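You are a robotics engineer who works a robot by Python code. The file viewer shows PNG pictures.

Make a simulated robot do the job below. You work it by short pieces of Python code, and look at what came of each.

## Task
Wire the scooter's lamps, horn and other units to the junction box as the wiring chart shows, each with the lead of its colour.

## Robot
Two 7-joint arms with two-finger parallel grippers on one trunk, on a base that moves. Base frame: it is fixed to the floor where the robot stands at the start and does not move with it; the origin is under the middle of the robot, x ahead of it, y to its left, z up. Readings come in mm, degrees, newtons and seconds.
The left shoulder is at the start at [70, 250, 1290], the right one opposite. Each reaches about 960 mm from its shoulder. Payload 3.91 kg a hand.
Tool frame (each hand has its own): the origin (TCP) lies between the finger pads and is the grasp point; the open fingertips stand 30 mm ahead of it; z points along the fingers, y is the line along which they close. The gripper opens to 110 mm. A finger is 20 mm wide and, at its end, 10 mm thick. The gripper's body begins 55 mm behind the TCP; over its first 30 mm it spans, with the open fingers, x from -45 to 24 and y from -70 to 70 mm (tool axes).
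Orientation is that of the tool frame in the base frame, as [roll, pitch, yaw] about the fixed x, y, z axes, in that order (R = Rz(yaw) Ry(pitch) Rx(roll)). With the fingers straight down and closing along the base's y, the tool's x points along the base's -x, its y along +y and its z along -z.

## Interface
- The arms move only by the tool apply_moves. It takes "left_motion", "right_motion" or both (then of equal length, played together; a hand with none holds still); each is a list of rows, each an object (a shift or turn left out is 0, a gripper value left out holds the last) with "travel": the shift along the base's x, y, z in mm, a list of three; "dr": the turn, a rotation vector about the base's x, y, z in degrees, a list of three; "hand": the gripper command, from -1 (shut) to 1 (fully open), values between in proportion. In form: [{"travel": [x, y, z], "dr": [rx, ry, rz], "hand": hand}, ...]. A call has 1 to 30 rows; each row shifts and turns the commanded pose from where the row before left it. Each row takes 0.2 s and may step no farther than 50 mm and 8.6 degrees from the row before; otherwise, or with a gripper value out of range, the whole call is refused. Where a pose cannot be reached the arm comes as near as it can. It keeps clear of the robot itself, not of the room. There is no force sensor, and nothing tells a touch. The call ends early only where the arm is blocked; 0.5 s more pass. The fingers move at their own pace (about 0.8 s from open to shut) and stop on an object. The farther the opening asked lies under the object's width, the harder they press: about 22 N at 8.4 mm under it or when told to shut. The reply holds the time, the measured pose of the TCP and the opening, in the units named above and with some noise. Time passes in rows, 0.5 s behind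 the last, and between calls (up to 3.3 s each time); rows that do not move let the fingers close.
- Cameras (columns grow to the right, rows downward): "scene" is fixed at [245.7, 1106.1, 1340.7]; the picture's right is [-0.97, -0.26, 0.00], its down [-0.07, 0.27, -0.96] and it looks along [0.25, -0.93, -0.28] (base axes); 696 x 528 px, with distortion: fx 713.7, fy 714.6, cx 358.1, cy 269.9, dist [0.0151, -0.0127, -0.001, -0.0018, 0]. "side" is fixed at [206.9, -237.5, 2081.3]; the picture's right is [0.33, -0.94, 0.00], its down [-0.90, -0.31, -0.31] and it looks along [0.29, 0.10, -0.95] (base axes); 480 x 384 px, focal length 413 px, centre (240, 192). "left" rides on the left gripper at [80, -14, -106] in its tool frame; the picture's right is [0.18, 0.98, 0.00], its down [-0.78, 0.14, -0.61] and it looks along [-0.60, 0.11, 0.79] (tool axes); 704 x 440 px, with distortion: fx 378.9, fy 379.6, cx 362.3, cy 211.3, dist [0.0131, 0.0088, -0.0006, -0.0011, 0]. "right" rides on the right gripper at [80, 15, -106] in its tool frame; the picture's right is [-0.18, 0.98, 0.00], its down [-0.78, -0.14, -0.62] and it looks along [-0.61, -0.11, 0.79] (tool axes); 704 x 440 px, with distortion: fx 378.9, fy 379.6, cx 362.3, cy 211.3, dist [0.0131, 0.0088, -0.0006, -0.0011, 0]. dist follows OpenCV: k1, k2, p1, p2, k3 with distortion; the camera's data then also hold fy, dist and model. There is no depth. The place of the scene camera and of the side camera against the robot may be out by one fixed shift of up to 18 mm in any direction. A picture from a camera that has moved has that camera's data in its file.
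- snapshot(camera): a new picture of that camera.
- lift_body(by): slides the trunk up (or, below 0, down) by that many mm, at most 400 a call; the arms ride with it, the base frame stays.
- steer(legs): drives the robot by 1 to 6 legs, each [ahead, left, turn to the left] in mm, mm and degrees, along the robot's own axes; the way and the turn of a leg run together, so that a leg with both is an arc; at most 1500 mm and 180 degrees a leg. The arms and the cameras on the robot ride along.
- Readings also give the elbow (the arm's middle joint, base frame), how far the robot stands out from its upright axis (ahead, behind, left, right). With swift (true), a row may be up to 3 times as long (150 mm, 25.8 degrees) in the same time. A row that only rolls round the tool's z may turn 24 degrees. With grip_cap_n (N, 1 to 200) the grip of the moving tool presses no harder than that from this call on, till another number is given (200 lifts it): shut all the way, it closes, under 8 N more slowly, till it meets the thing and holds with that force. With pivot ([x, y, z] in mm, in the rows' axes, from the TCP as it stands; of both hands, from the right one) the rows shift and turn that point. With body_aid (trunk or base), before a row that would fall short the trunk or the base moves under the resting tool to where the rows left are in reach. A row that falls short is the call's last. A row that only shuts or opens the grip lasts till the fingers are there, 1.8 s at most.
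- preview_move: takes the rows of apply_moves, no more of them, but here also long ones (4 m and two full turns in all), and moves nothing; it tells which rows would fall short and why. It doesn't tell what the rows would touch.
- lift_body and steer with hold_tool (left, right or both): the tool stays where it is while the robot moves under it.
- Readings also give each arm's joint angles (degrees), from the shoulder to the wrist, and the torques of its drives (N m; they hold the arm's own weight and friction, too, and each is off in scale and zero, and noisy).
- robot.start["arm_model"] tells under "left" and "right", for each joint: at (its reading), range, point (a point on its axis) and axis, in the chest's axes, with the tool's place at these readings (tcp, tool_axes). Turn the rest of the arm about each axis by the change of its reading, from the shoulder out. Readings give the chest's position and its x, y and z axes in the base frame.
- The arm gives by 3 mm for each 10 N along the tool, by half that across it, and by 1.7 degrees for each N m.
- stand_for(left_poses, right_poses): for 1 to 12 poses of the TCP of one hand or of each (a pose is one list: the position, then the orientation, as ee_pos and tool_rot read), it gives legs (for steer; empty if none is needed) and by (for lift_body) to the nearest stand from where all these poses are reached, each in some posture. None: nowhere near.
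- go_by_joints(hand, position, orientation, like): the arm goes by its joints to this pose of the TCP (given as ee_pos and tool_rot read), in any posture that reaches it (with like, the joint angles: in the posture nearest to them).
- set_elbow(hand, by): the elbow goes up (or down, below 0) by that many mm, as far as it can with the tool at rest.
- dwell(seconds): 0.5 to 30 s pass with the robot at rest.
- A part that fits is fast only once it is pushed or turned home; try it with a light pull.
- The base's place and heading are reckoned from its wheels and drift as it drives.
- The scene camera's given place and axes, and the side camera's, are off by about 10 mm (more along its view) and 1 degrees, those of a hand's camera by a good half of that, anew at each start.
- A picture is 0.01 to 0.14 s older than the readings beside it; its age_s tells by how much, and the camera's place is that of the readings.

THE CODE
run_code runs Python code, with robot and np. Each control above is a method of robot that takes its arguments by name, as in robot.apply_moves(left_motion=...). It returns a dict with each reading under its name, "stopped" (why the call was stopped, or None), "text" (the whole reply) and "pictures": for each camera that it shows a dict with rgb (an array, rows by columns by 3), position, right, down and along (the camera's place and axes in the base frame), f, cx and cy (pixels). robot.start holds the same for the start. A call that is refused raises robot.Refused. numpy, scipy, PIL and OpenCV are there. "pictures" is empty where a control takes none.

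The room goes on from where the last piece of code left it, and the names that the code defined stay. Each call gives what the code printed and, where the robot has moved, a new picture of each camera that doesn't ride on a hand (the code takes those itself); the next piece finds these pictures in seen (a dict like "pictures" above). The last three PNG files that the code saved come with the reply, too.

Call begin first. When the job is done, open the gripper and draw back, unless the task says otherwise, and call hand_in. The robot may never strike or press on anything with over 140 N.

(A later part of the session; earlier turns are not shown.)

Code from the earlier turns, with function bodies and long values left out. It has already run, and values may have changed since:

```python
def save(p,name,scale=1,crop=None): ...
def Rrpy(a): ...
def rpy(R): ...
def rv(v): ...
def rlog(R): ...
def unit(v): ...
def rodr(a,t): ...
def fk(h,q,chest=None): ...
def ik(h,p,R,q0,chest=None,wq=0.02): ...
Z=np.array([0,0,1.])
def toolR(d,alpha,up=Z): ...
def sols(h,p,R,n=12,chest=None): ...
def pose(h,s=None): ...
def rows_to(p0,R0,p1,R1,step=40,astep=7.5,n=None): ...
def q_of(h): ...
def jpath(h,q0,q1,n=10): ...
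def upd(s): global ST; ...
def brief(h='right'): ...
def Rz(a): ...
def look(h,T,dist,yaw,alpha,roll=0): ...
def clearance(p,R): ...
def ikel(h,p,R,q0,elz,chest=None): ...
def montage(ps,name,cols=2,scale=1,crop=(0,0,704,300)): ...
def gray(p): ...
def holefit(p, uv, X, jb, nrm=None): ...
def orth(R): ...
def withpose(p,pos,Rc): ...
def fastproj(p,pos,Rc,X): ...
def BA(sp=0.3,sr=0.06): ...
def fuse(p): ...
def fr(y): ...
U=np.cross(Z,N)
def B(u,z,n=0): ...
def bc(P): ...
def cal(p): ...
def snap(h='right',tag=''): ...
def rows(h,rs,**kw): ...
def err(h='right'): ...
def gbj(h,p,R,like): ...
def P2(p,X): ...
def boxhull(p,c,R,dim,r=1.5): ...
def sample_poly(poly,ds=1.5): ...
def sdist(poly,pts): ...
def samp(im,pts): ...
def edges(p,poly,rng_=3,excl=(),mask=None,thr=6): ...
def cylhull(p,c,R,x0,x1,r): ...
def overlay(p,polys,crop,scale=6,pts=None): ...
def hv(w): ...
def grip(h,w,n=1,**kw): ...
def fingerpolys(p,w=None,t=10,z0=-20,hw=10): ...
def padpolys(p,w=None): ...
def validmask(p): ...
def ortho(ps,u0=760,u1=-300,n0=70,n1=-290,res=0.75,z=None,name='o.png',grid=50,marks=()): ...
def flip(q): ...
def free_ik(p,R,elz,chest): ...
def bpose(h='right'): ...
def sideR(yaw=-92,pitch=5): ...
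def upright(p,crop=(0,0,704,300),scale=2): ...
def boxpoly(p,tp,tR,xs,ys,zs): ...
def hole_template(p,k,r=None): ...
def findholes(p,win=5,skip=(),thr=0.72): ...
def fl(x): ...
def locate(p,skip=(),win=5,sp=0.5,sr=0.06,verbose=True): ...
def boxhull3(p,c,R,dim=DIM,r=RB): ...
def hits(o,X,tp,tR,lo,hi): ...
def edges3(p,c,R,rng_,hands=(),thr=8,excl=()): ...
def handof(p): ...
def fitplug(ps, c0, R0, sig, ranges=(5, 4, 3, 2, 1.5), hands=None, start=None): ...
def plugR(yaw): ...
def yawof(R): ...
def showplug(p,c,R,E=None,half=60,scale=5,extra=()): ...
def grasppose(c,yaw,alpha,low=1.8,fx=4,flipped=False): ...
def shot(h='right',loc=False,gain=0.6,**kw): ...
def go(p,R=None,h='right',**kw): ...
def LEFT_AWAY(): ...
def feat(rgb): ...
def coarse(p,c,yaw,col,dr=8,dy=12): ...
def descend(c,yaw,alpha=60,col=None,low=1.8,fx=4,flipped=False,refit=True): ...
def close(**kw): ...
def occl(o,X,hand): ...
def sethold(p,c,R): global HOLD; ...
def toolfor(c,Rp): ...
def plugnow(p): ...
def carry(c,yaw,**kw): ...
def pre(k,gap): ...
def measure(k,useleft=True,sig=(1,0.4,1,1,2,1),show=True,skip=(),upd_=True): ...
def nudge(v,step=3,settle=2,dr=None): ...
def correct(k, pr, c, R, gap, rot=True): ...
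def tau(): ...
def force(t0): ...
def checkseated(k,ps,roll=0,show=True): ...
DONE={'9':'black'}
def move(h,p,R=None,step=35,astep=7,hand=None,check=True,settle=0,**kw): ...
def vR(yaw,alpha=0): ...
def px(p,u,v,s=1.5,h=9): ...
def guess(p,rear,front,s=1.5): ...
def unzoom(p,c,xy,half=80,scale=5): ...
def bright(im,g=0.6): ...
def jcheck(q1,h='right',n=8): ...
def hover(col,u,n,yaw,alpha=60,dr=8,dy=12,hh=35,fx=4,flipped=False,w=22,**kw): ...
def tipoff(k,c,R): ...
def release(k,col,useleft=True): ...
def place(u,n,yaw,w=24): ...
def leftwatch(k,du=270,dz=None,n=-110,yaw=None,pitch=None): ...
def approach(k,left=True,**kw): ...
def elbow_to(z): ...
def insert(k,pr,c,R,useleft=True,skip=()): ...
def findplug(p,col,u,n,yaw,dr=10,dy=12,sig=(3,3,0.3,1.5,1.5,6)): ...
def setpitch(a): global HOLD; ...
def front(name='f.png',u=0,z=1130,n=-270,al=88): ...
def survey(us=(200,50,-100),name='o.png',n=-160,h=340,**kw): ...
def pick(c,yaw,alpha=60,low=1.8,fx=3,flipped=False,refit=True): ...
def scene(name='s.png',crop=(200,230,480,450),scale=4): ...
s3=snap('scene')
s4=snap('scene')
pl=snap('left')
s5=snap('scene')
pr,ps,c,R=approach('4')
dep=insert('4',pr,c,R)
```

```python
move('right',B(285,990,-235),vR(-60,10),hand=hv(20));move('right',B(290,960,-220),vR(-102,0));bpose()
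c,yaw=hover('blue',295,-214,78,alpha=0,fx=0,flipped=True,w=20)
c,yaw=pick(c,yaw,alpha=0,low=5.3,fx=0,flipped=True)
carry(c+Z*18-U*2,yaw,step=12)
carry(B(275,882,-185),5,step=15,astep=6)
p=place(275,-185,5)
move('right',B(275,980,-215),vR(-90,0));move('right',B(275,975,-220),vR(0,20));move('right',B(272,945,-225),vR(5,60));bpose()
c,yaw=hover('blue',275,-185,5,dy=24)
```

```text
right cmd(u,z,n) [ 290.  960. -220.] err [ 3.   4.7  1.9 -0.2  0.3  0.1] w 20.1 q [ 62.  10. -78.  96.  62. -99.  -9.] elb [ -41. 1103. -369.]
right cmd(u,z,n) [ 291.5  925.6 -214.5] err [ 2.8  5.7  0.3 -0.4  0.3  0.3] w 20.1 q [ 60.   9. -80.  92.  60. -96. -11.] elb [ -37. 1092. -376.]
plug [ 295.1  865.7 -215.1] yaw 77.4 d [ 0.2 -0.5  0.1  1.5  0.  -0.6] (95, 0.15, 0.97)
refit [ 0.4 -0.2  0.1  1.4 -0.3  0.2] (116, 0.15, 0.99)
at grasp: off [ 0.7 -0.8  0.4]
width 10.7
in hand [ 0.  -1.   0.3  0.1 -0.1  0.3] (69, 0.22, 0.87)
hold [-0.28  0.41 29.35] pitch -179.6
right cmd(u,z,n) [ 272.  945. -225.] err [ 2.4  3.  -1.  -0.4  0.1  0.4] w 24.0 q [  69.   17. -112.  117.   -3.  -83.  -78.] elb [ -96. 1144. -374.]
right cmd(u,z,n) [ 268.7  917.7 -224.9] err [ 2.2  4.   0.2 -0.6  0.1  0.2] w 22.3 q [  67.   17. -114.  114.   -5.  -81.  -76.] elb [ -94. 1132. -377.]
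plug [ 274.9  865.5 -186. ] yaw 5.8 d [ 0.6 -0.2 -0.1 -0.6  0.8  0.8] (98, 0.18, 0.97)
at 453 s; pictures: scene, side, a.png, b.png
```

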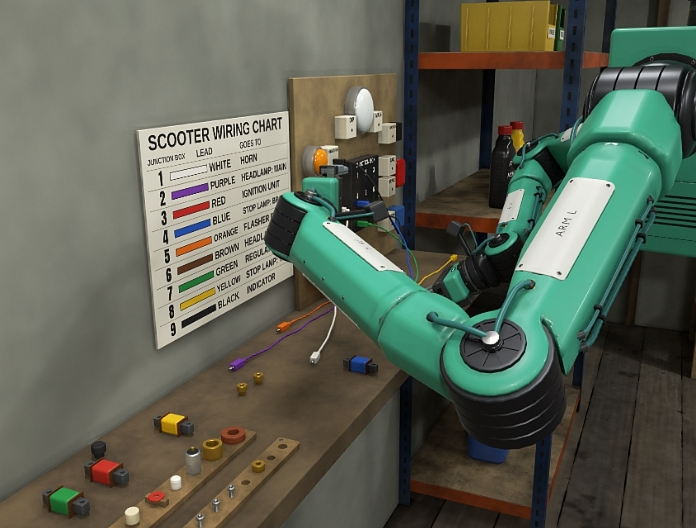

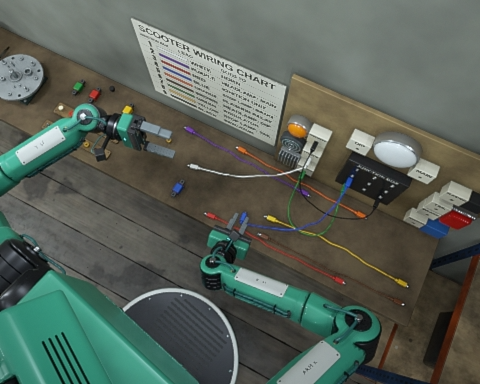

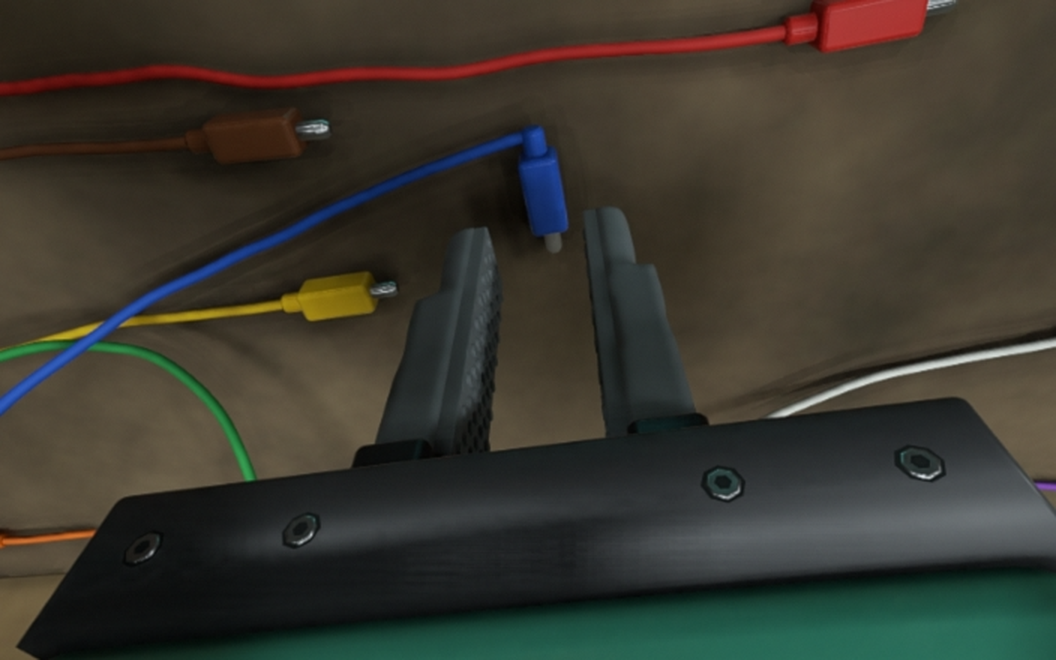

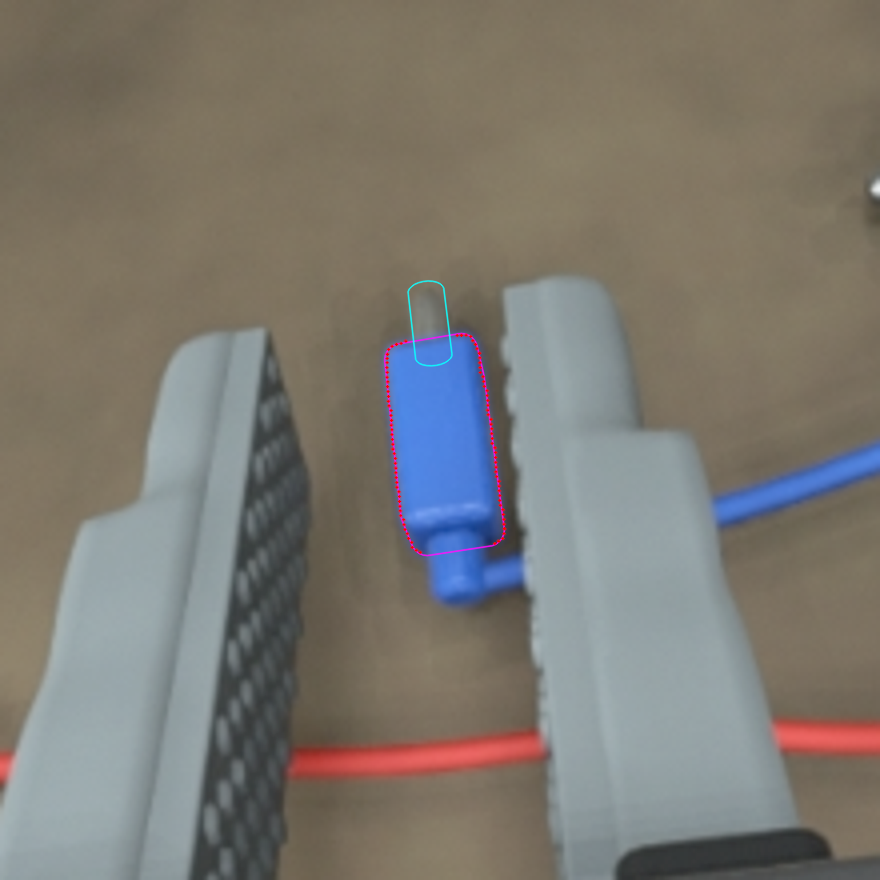

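```python
grip('right',18)
c,yaw=pick(c,yaw,fx=4)
carry(c+Z*30-U*5,yaw,step=12)
carry(B(220,1000,-220),0,step=22);elbow_to(1060)
carry(B(60,1090,-225),0,step=25);bpose()
carry(B(-140,1080,-170),0,step=25);bpose()
pr,ps,c,R=approach('brake',dz=60,n=-120)
```

```text
refit [ 2.  -0.8  0.  -0.5  0.2 -0.3] (59, 0.16, 1.0)
at grasp: off [-0.4  0.3 -1. ]
width 11.2
in hand [-0.6  0.5  0.1  0.5 -0.1  0.3] (63, 0.24, 0.89)
hold [-5.35  0.43 27.58] pitch 60.1
right cmd(u,z,n) [ 216.1 1017.8 -243.6] err [ 2.6  4.6 -1.  -0.4  0.   0.5] w 11.2 q [  52.   28.  -86.  129.   -5.  -90. -101.] elb [-143. 1065. -459.]
right cmd(u,z,n) [  56.1 1107.8 -248.6] err [ 4.1  3.  -2.6 -0.3  0.1  0.1] w 11.2 q [  59.   56.  -75.  140.   14.  -75. -106.] elb [-276. 1172. -563.]
right cmd(u,z,n) [-143.9 1097.8 -193.6] err [ 2.6  4.3 -1.3 -0.3  0.1  0.1] w 11.2 q [  61.   76.  -73.  120.   30.  -38. -122.] elb [-319. 1236. -679.]
right cmd(u,z,n) [-173.9 1060.5  -68.6] err [ 3.7  4.5  0.  -0.3  0.1 -0. ] w 11.2 q [  66.   60.  -77.   96.   37.  -32. -132.] elb [-292. 1203. -581.]
locate {'brake': 0.0} shift [ 0.    0.02  0.    0.   -0.    0.  ]
left cmd(u,z,n) [ 290.  1102.7 -120. ] err [ 4.  -1.2 -0.2  0.3  0.4  0.1] w 109.8 q [  35.   32.  -34.   98.  -65.   57. -152.] elb [ 721. 1017. -351.]
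brake: tip off u -1.06 z 0.04 n -6.46 | yaw 0.1 pitch -0.0 | d [-0.3 -0.1  0.3  0.2  0.   0. ] (59, 0.17, 0.9) [53, 6] holes [2, 5]
at 472 s; pictures: scene, side, b.png, m.png, a.png
```

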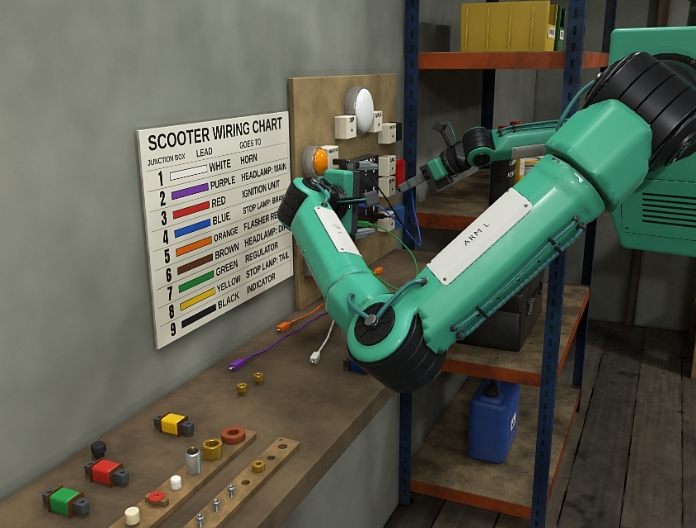

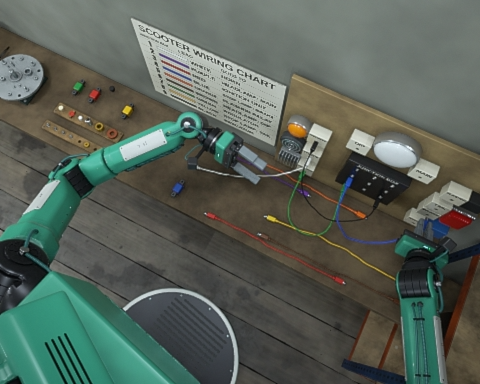

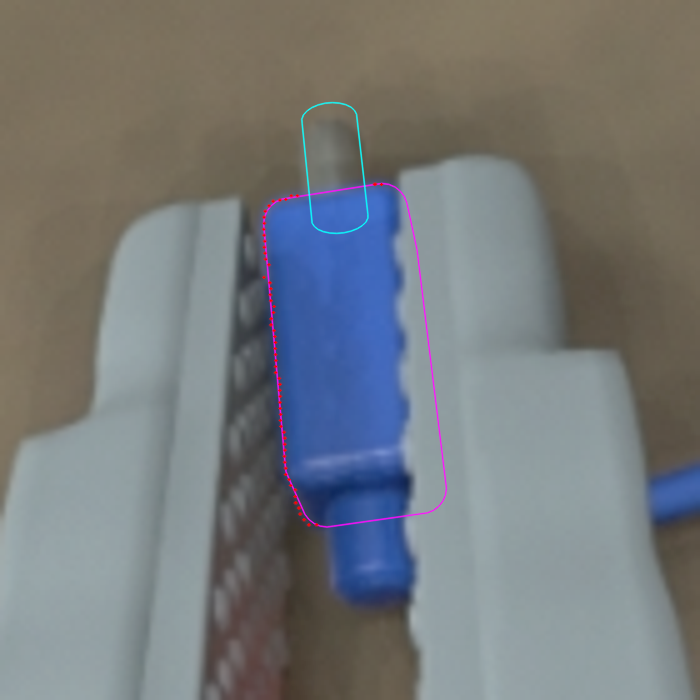

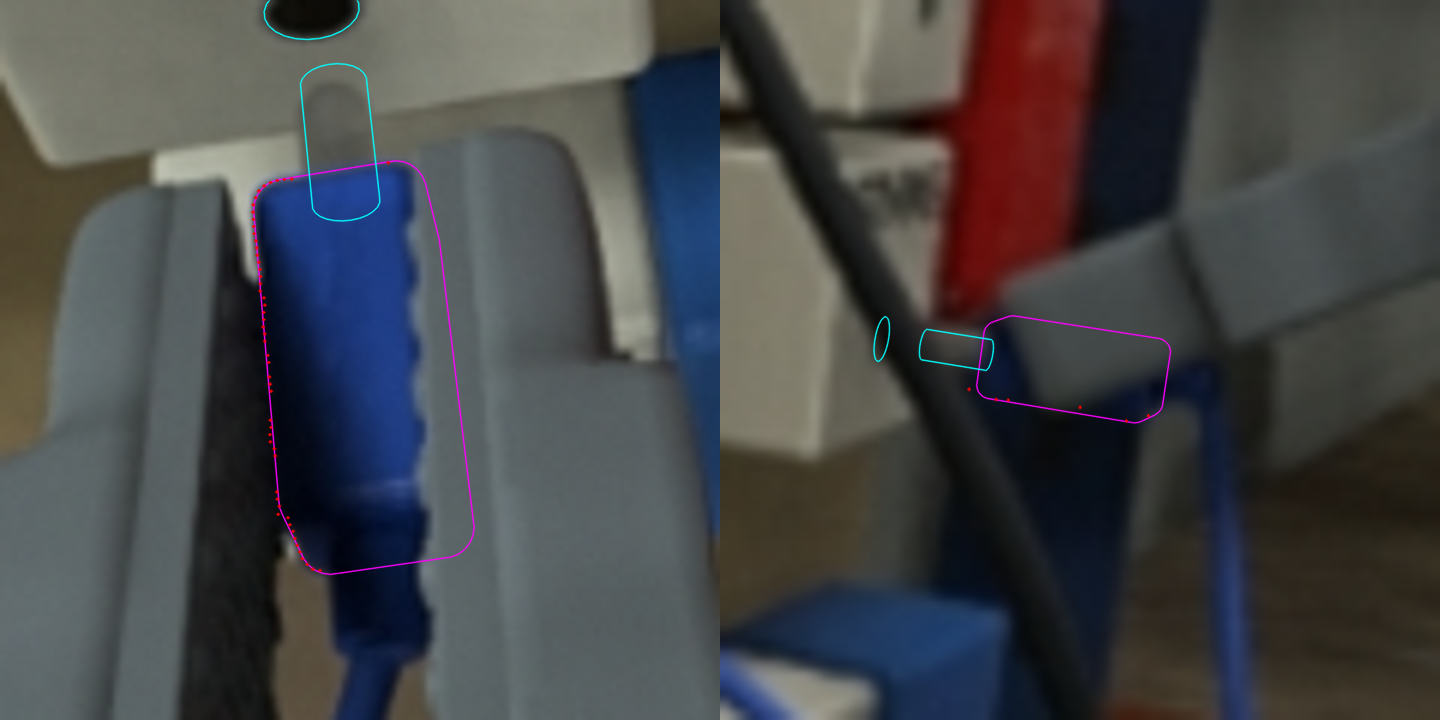

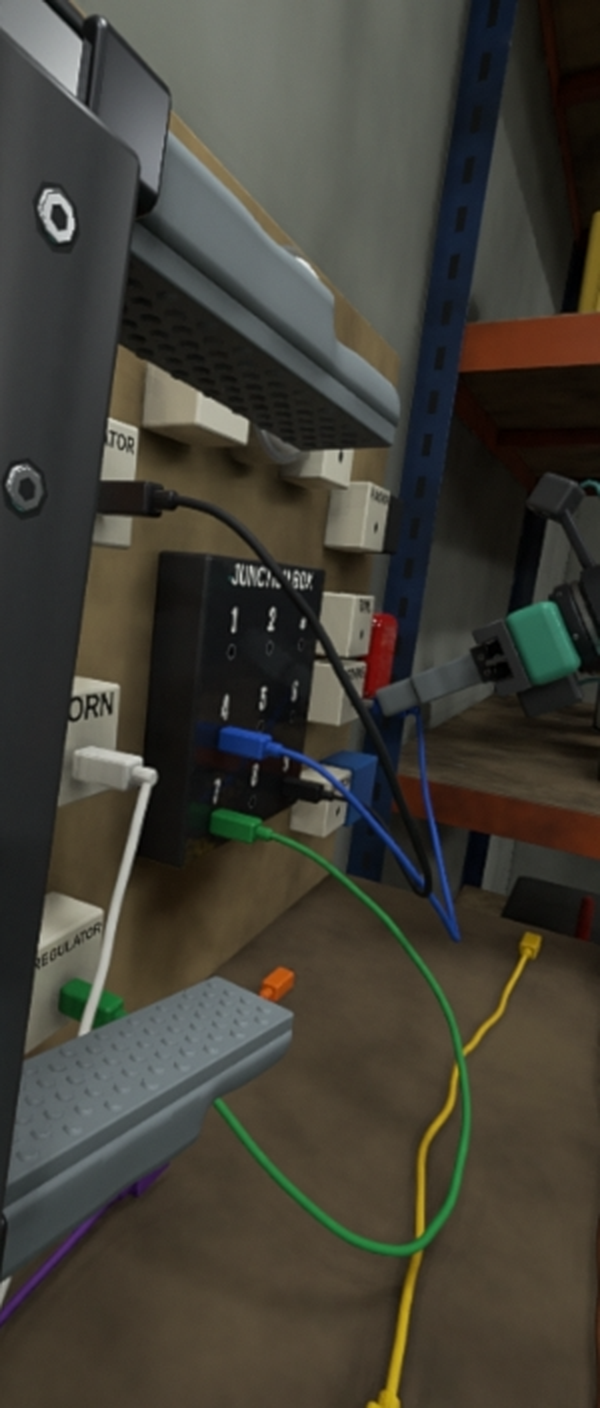

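```python
leftwatch('brake',dz=5,n=-75)
pr,ps,c,R=measure('brake',skip=tuple(DONE))
```

```text
left cmd(u,z,n) [ 290.  1047.7  -75. ] err [-0.3 -0.6  1.2 -0.1  0.1  0.1] w 109.8 q [  36.   26.  -32.   81.  -59.   67. -167.] elb [ 685. 1004. -340.]
brake: tip off u -1.09 z 0.69 n -6.98 | yaw 0.2 pitch -0.1 | d [-0.6 -0.2  0.7  0.1  0.1  0.1] (63, 0.16, 0.86) [52, 11] holes [2, 1]
at 473 s; pictures: scene, side, m.png
```

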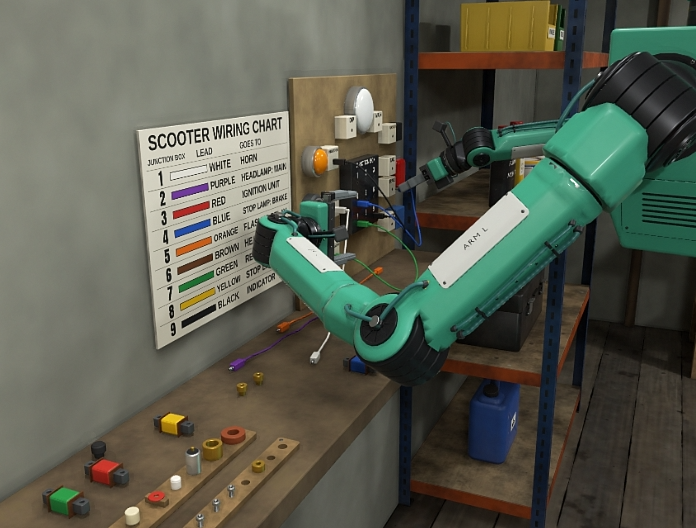

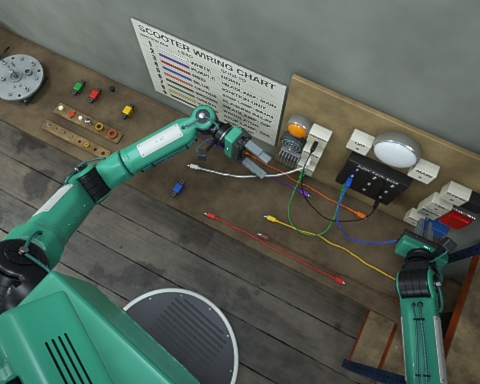

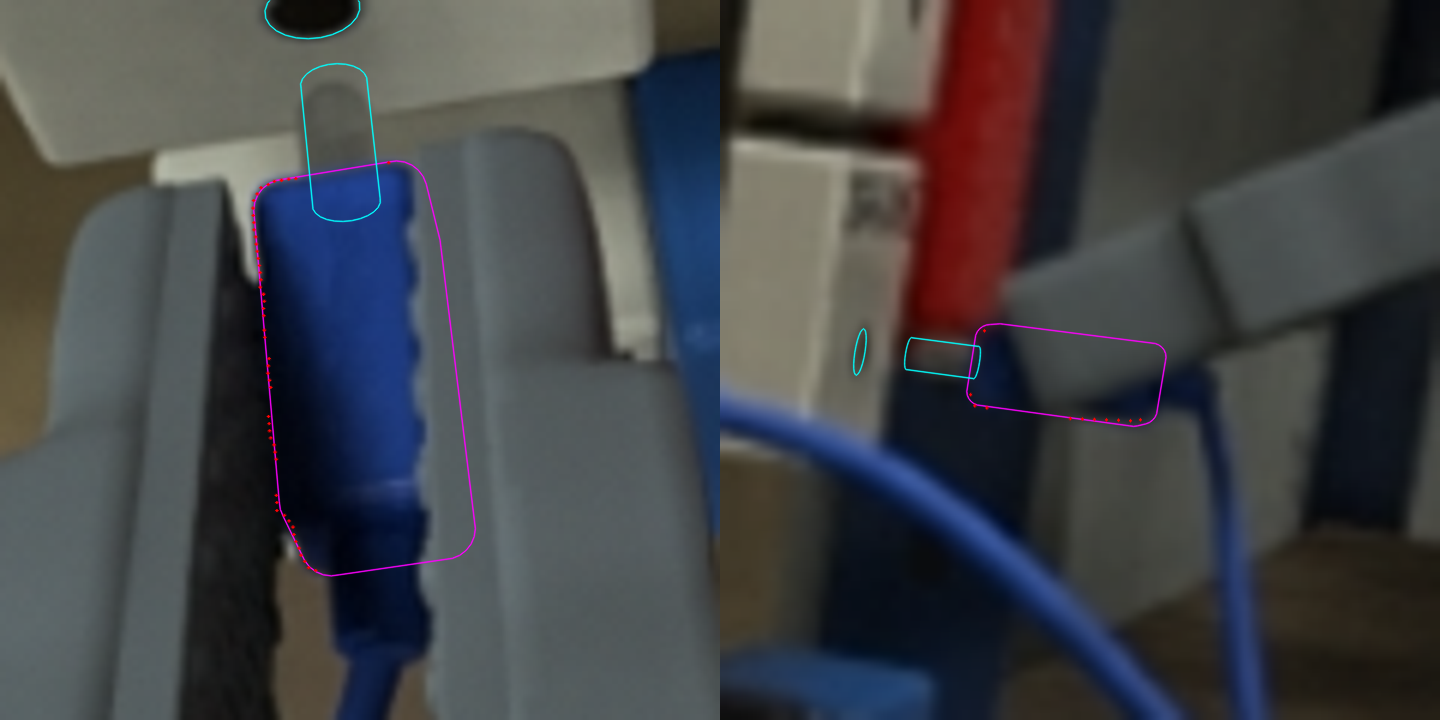

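```python
dep=insert('brake',pr,c,R)
if dep>8.8: release('brake','blue')
```

```text
hold [-5.02  0.79 26.73] pitch 60.2
brake: tip off u -0.60 z 0.10 n -3.54 | yaw 0.0 pitch -0.1 | d [-0.  -0.2  0.1  0.   0.   0. ] (62, 0.19, 0.87) [52, 10] holes [2, 2]
brake: tip off u -0.02 z -0.09 n -4.34 | yaw -0.1 pitch -0.1 | d [ 0.2 -0.1 -0.3  0.   0.1 -0.1] (61, 0.18, 0.9) [51, 10] holes [2, 2]
brake: tip off u -0.14 z 0.26 n 3.48 | yaw 0.1 pitch -0.2 | d [-0.  -0.2  0.1  0.1  0.1 -0. ] (60, 0.22, 0.87) [51, 9] holes [1, 1]
   F [ 0.5 -0.6  3.9]
brake: tip off u -0.18 z 0.20 n 10.01 | yaw 0.2 pitch -0.3 | d [ 0.  -0.2 -0.2  0.3 -0.   0.2] (57, 0.14, 0.84) [46, 11] holes [1, 1]
   F [ 0.2 -2.3 18. ]
move err right [ 4.4  2.9  0.6 -0.4 -0.2 -0.1]
brake: tip off u -0.32 z 0.69 n 9.66 | yaw -0.0 pitch 0.0 | d [-0.1 -0.3  0.2  0.1 -0.   0.1] (58, 0.15, 0.88) [49, 9] holes [1, 1]
   pull F [ 2.3 -1.3 -0.6]
ELBOW NEAR POST [-280.88 1204.6  -547.35]
brake: tip off u -0.35 z 0.81 n 9.52 | yaw 0.1 pitch -0.3 | d [-0.2 -0.3  0.3  0.1 -0.   0.1] (59, 0.18, 0.85) [47, 12] holes [1, 1]
   F [ 1.4 -1.8  9.5]
brake seat gap 0.28 d [-0.3 -0.   0.8  2.4  1.8  0.4] (131, 0.18, 0.88)
at 484 s; pictures: scene, side, a.png, m.png
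```

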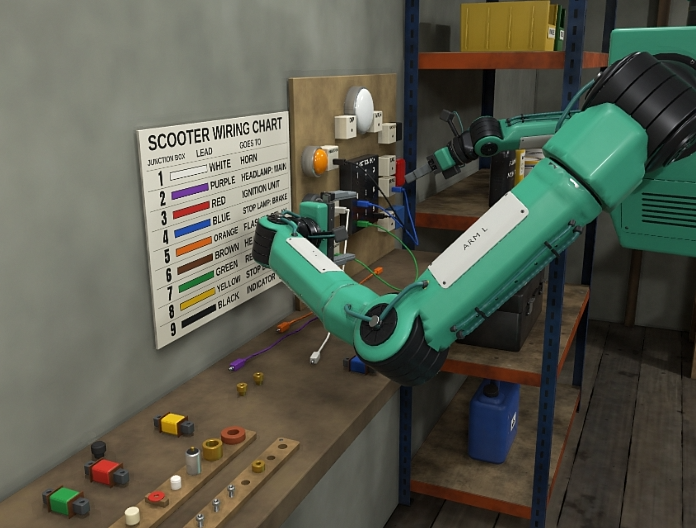

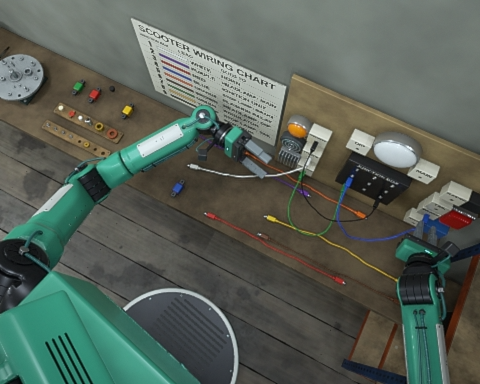

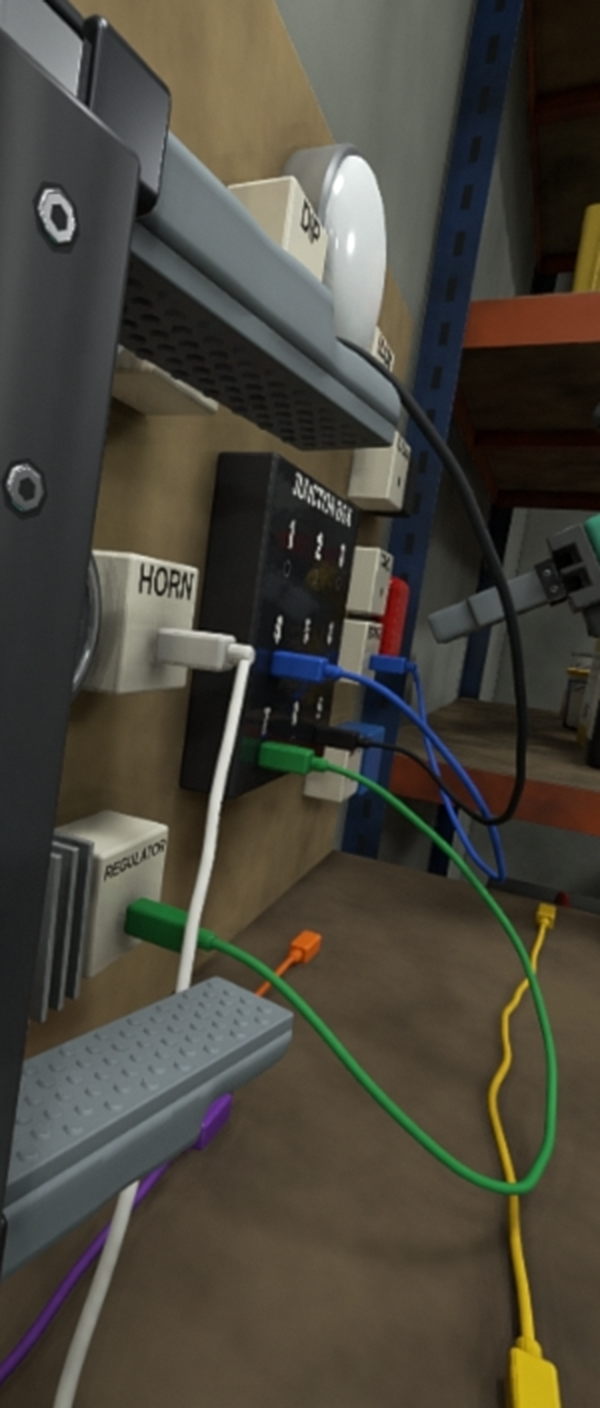

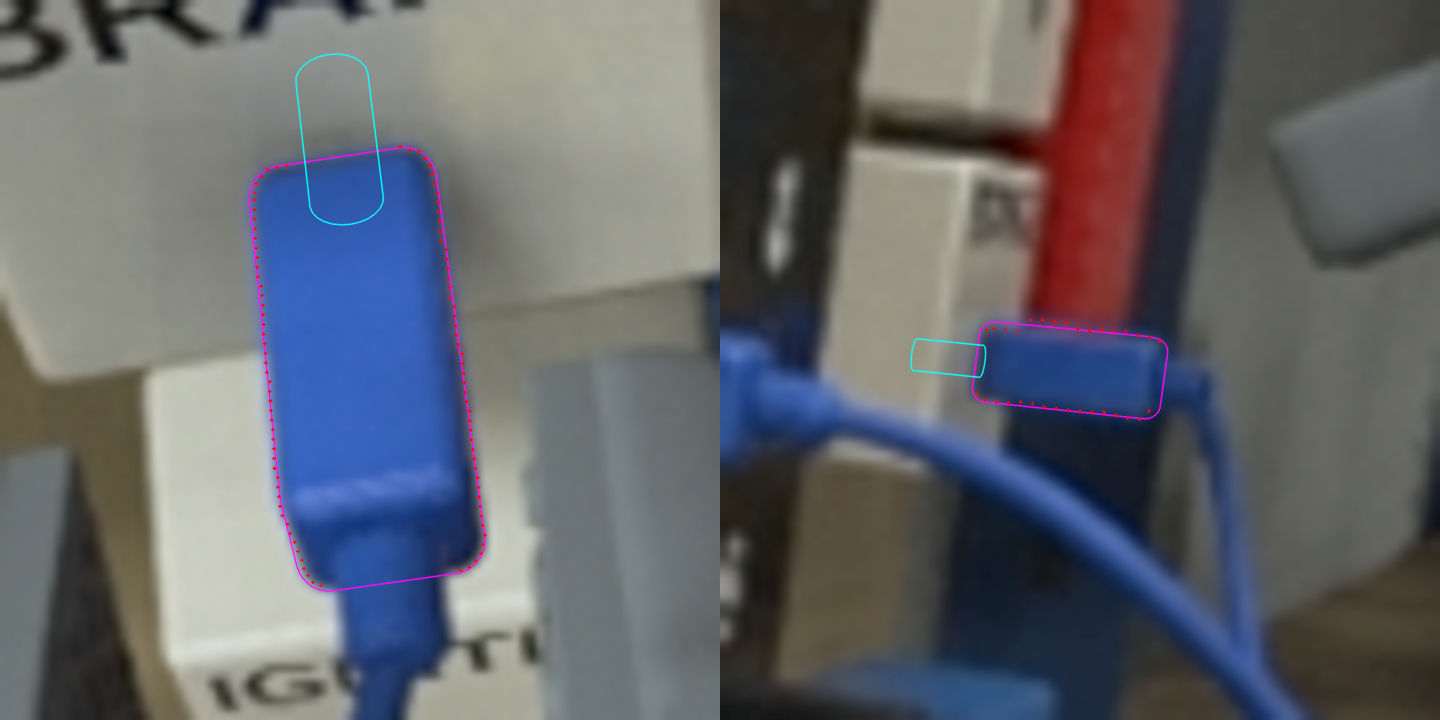

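```python
move('right',B(-160,1080,-200),vR(-10,55));elbow_to(1060);LEFT_AWAY()
move('right',B(-190,1000,-200),vR(-60,20),hand=hv(22));bpose()
move('right',B(-220,955,-165),vR(-90,0));bpose()
c,yaw=hover('yellow',-225,-149,-90,alpha=0,fx=0)
c,yaw=pick(c,yaw,alpha=0,low=3,fx=0)
carry(c+Z*12+U*2,yaw,step=12)
carry(B(-205,878,-150),-25,step=15,astep=5);bpose()
p=place(-205,-150,-25)
move('right',B(-190,945,-190),vR(-35,60));bpose()
c,yaw=hover('yellow',-205,-150,-35,dy=24)
```

```text
right cmd(u,z,n) [-160. 1080. -200.] err [ 3.3  6.   0.9 -0.3  0.1  0.2] w 21.0 q [  18.   53.  -15.  121.   31.  -65. -146.] elb [-249. 1062. -676.]
right cmd(u,z,n) [-190. 1000. -200.] err [ 2.6  3.5 -1.5 -0.1  0.2  0.3] w 21.9 q [  32.   36.  -20.  100.   26. -109. -116.] elb [-186. 1025. -563.]
right cmd(u,z,n) [-220.  955. -165.] err [ 3.9  3.8 -2.8 -0.1  0.   0.2] w 21.9 q [  38.   27.   -9.   77.   29. -112. -100.] elb [-145. 1022. -512.]
right cmd(u,z,n) [-228.6  924.9 -150.8] err [ 2.9  3.6 -0.6 -0.2  0.   0.3] w 21.9 q [  39.   26.  -11.   70.   28. -107. -102.] elb [-145. 1021. -502.]
plug [-223.9  865.5 -148.4] yaw -92.3 d [ 2.3 -0.2 -0.1  1.  -0.6 -2.3] (87, 0.12, 0.94)
refit [ 0.7 -0.3  0.1  0.1  0.6  0.1] (117, 0.16, 0.94)
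at grasp: off [0.5 0.2 0.3]
width 11.0
in hand [-0.1 -0.3  0.1  0.1  0.   0.7] (49, 0.15, 0.88)
hold [-0.34  1.56 27.38] pitch 0.3
right cmd(u,z,n) [-208.2  904.5 -153.3] err [ 3.2  3.9 -1.8 -0.3 -0.1  0.7] w 11.0 q [  41.   35.  -28.   72.   44.  -99. -156.] elb [-189. 1049. -525.]
right cmd(u,z,n) [-190.  945. -190.] err [ 2.5  3.9  0.4 -0.4  0.1  0.3] w 23.9 q [  14.   45.  -28.  108.   -6.  -64. -115.] elb [-210. 1012. -676.]
right cmd(u,z,n) [-186.9  919.9 -181.9] err [ 2.2  1.9  0.7 -0.5  0.2  0.2] w 22.1 q [  14.   43.  -29.  105.   -9.  -62. -114.] elb [-199. 1003. -670.]
plug [-211.4  865.6 -145.1] yaw -50.3 d [ 0.6  0.7  0.  -0.3  0.2  0.7] (59, 0.1, 1.0)
at 509 s; pictures: scene, side, a.png, b.png
```

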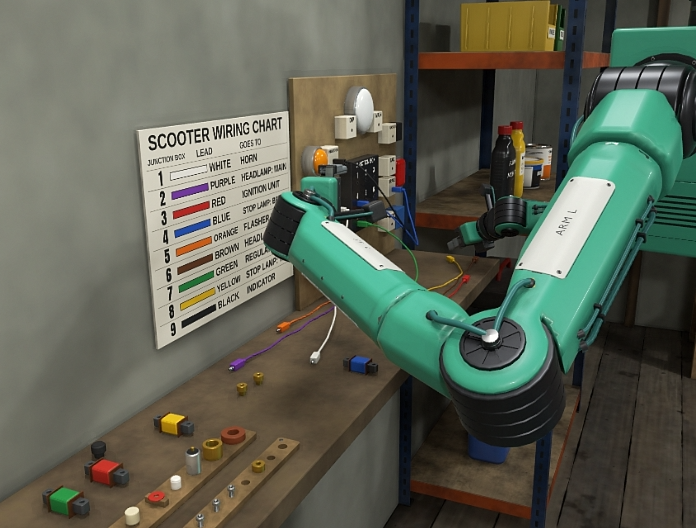

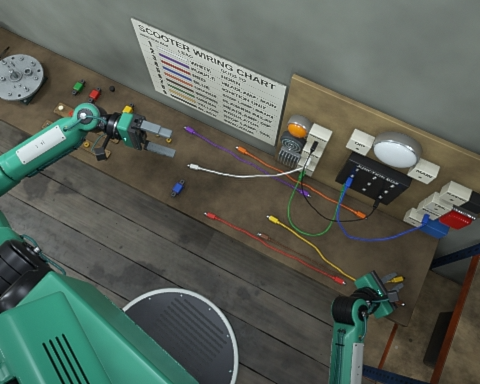

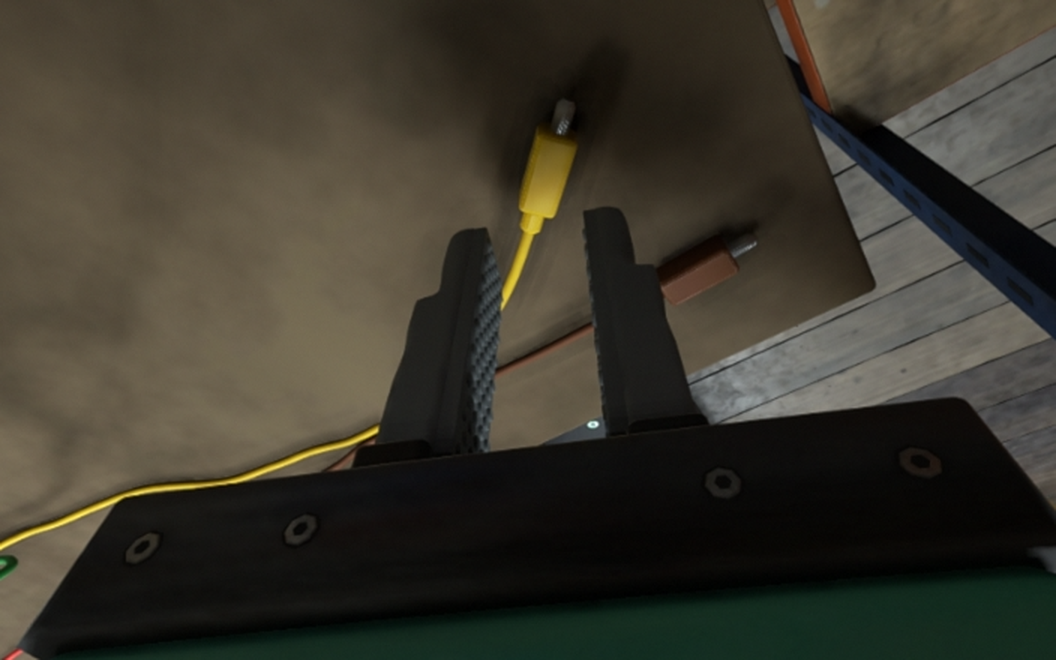

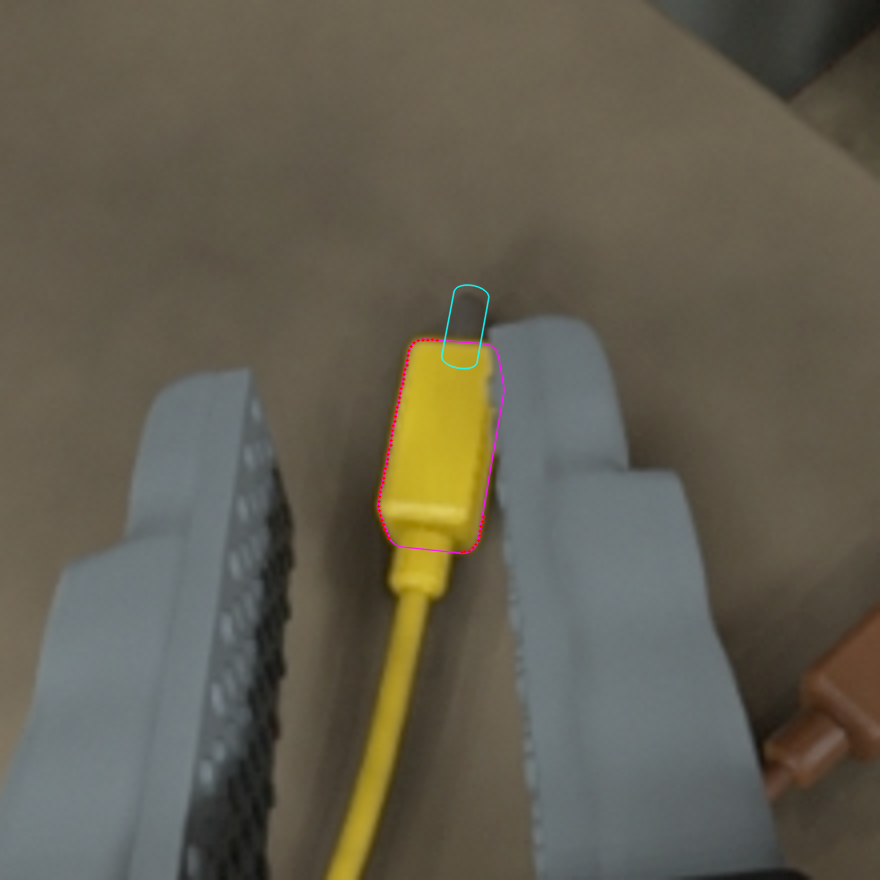

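```python
g,R=grasppose(c,yaw,60,1.8,3);go(g+Z*30,R,step=15,astep=4)
c,yaw=pick(c,yaw)
carry(c+Z*30+U*3,yaw,step=12)
carry(B(-170,960,-205),-25,step=22,astep=5);bpose()
carry(B(-30,1050,-200),0,step=22,astep=5);bpose()
carry(B(-5,1045,-120),0,step=15);carry(B(0,1020,-75),0,step=12)
pr,ps,c,R=approach('8',dz=60,n=-130)
```

```text
refit [ 0.   0.3  0.1 -1.   0.  -0.2] (82, 0.09, 1.0)
at grasp: off [ 0.3  0.  -0.7]
width 11.1
in hand [ 0.2  0.7  0.2  0.5 -0.1  0.8] (63, 0.24, 0.92)
hold [-4.91  0.35 29.38] pitch 60.2
right cmd(u,z,n) [-164.6  979.2 -228.9] err [ 3.5  5.7  1.3 -0.2  0.   0.1] w 11.0 q [   8.   53.  -26.  119.    0.  -61. -117.] elb [-242. 1047. -715.]
right cmd(u,z,n) [ -34.3 1069.2 -226.3] err [ 2.9  4.   0.7 -0.6 -0.1  0.1] w 11.0 q [  21.   55.  -33.  132.   18.  -61. -133.] elb [-257. 1073. -669.]
right cmd(u,z,n) [  -4.3 1018.8  -71.3] err [ 2.8  3.1  2.2 -0.6 -0.3  0. ] w 11.0 q [  36.   36.  -42.  104.   15.  -55. -141.] elb [-179. 1028. -546.]
locate {'8': 0.01} shift [ 0.28 -0.09  0.24 -0.   -0.01 -0.  ]
left cmd(u,z,n) [ 290.  1059.7 -130. ] err [-0.3 -0.3 -0.2  0.   0.4  0.2] w 109.8 q [  29.   34.  -35.  102.  -71.   47. -151.] elb [ 740. 1003. -380.]
8: tip off u 0.69 z 0.44 n -7.41 | yaw 0.9 pitch 0.4 | d [ 0.1  0.   0.  -0.3 -0.1  0.8] (77, 0.18, 0.9) [63, 14] holes [2, 7]
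at 525 s; pictures: scene, side, b.png, m.png, a.png
```

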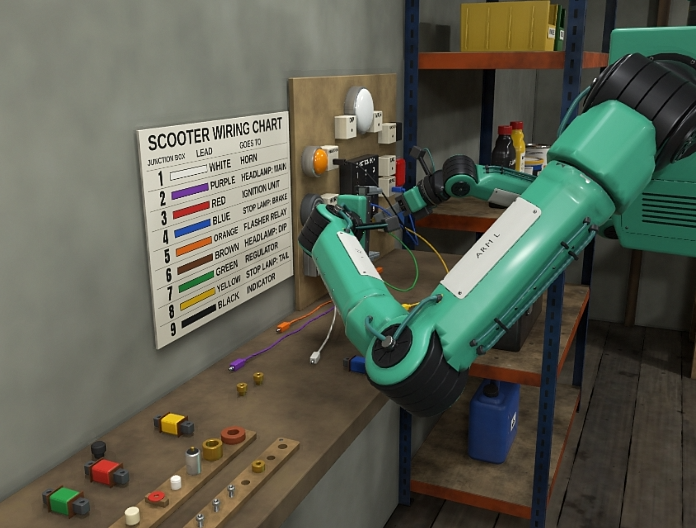

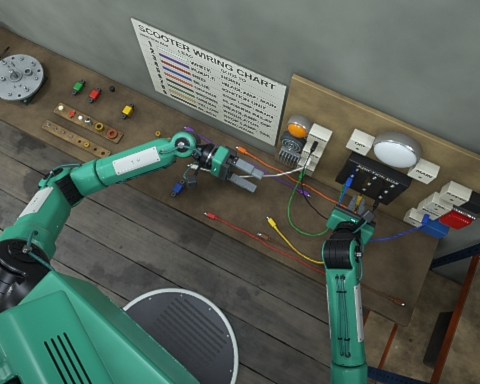

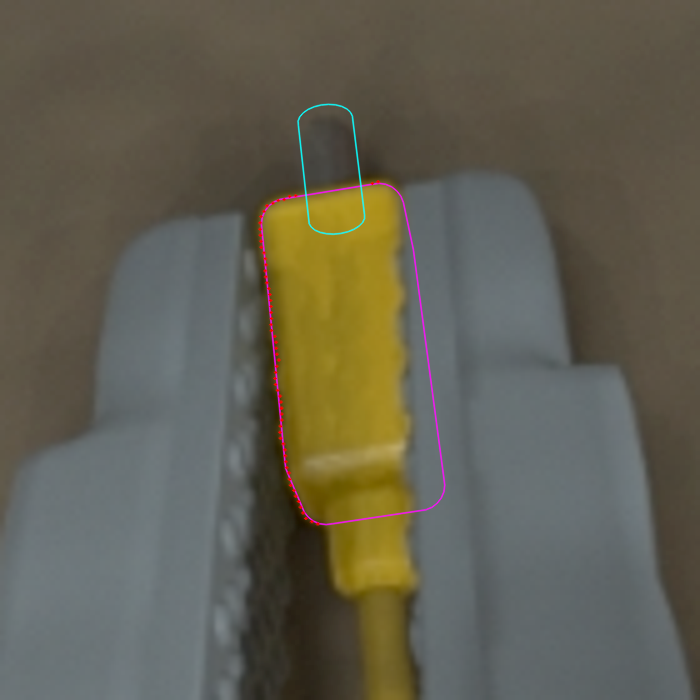

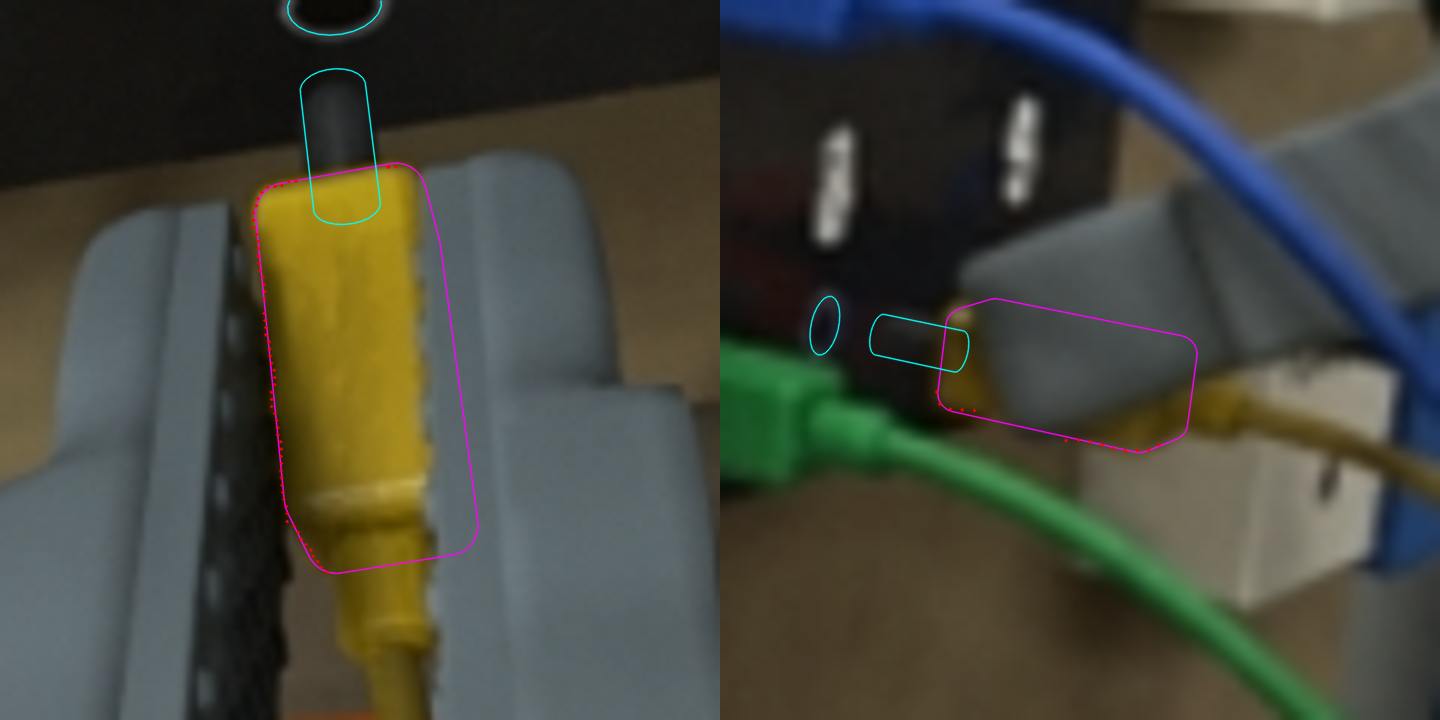

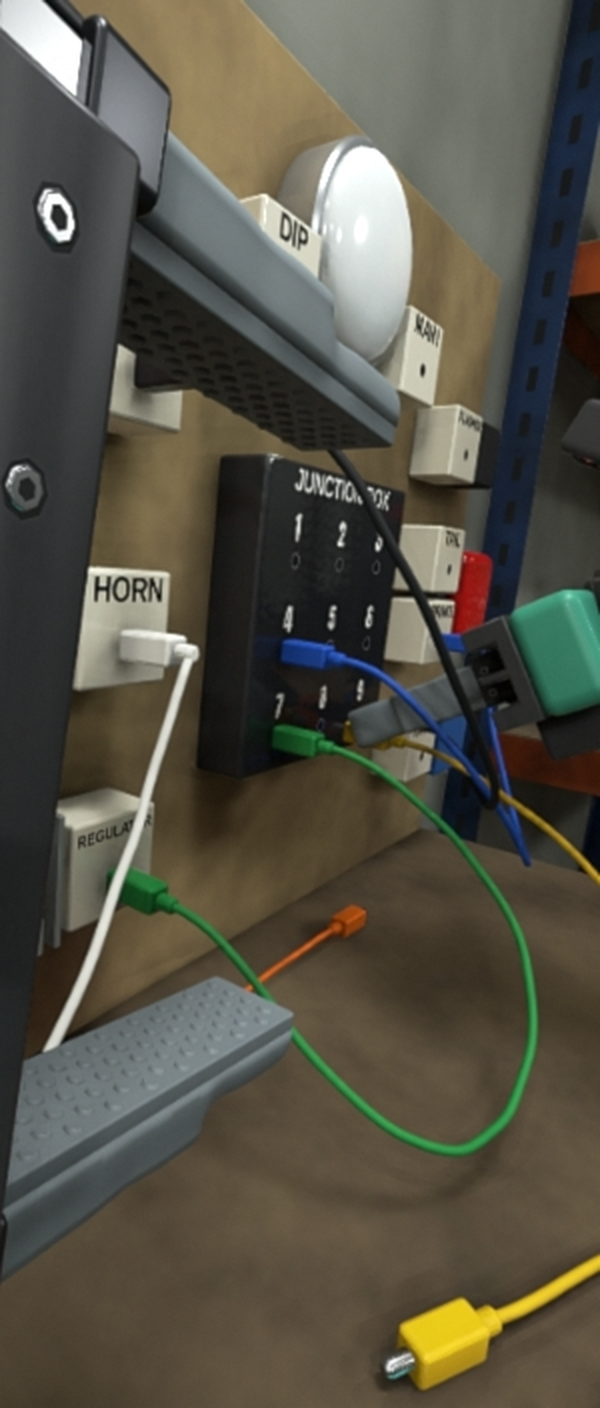

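```python
dep=insert('8',pr,c,R)
if dep>8.8:
    release('8','yellow')
    move('right',B(0,1090,-230),vR(0,55));LEFT_AWAY()
    ps=survey(us=(0,200),u0=450,u1=-290,res=0.6,n=-185,h=370)
```

```text
hold [-4.82  0.58 29.48] pitch 60.1
8: tip off u 0.07 z -0.28 n -2.62 | yaw 0.7 pitch 0.5 | d [ 0.2  0.  -0.1 -0.2 -0.2  0.6] (79, 0.18, 0.92) [61, 18] holes [2, 7]
8: tip off u 0.20 z -0.83 n 3.92 | yaw 1.0 pitch 0.1 | d [ 0.3  0.1 -0.3 -0.2  0.   0.8] (75, 0.22, 0.85) [61, 14] holes [2, 7]
   F [-1.3 -0.8  5.8]
8: tip off u 0.25 z -0.60 n 10.77 | yaw 1.0 pitch -0.1 | d [ 0.2  0.1 -0.1 -0.1 -0.1  0.8] (72, 0.16, 0.9) [61, 11] holes [2, 7]
   F [-1.3 -1.2 17.1]
move err right [ 6.3  3.7  1.1 -0.5 -0.2  0.2]
8: tip off u 0.44 z -1.09 n 10.96 | yaw 1.0 pitch 0.5 | d [ 0.6  0.2 -0.8  0.2 -0.1  0.8] (71, 0.16, 0.89) [62, 9] holes [2, 7]
   pull F [ 0.2 -0.9 -0.8]
8: tip off u 0.29 z -0.61 n 10.76 | yaw 0.9 pitch 0.1 | d [ 0.3  0.2 -0.3  0.1 -0.1  0.8] (73, 0.19, 0.9) [61, 12] holes [2, 7]
   F [ 0.5 -1.4 12. ]
8 seat gap 0.00 d [-0.   0.2  0.4  2.6 -0.   0.5] (134, 0.16, 0.85)
at 543 s; pictures: scene, side, a.png, m.png, o.png
```

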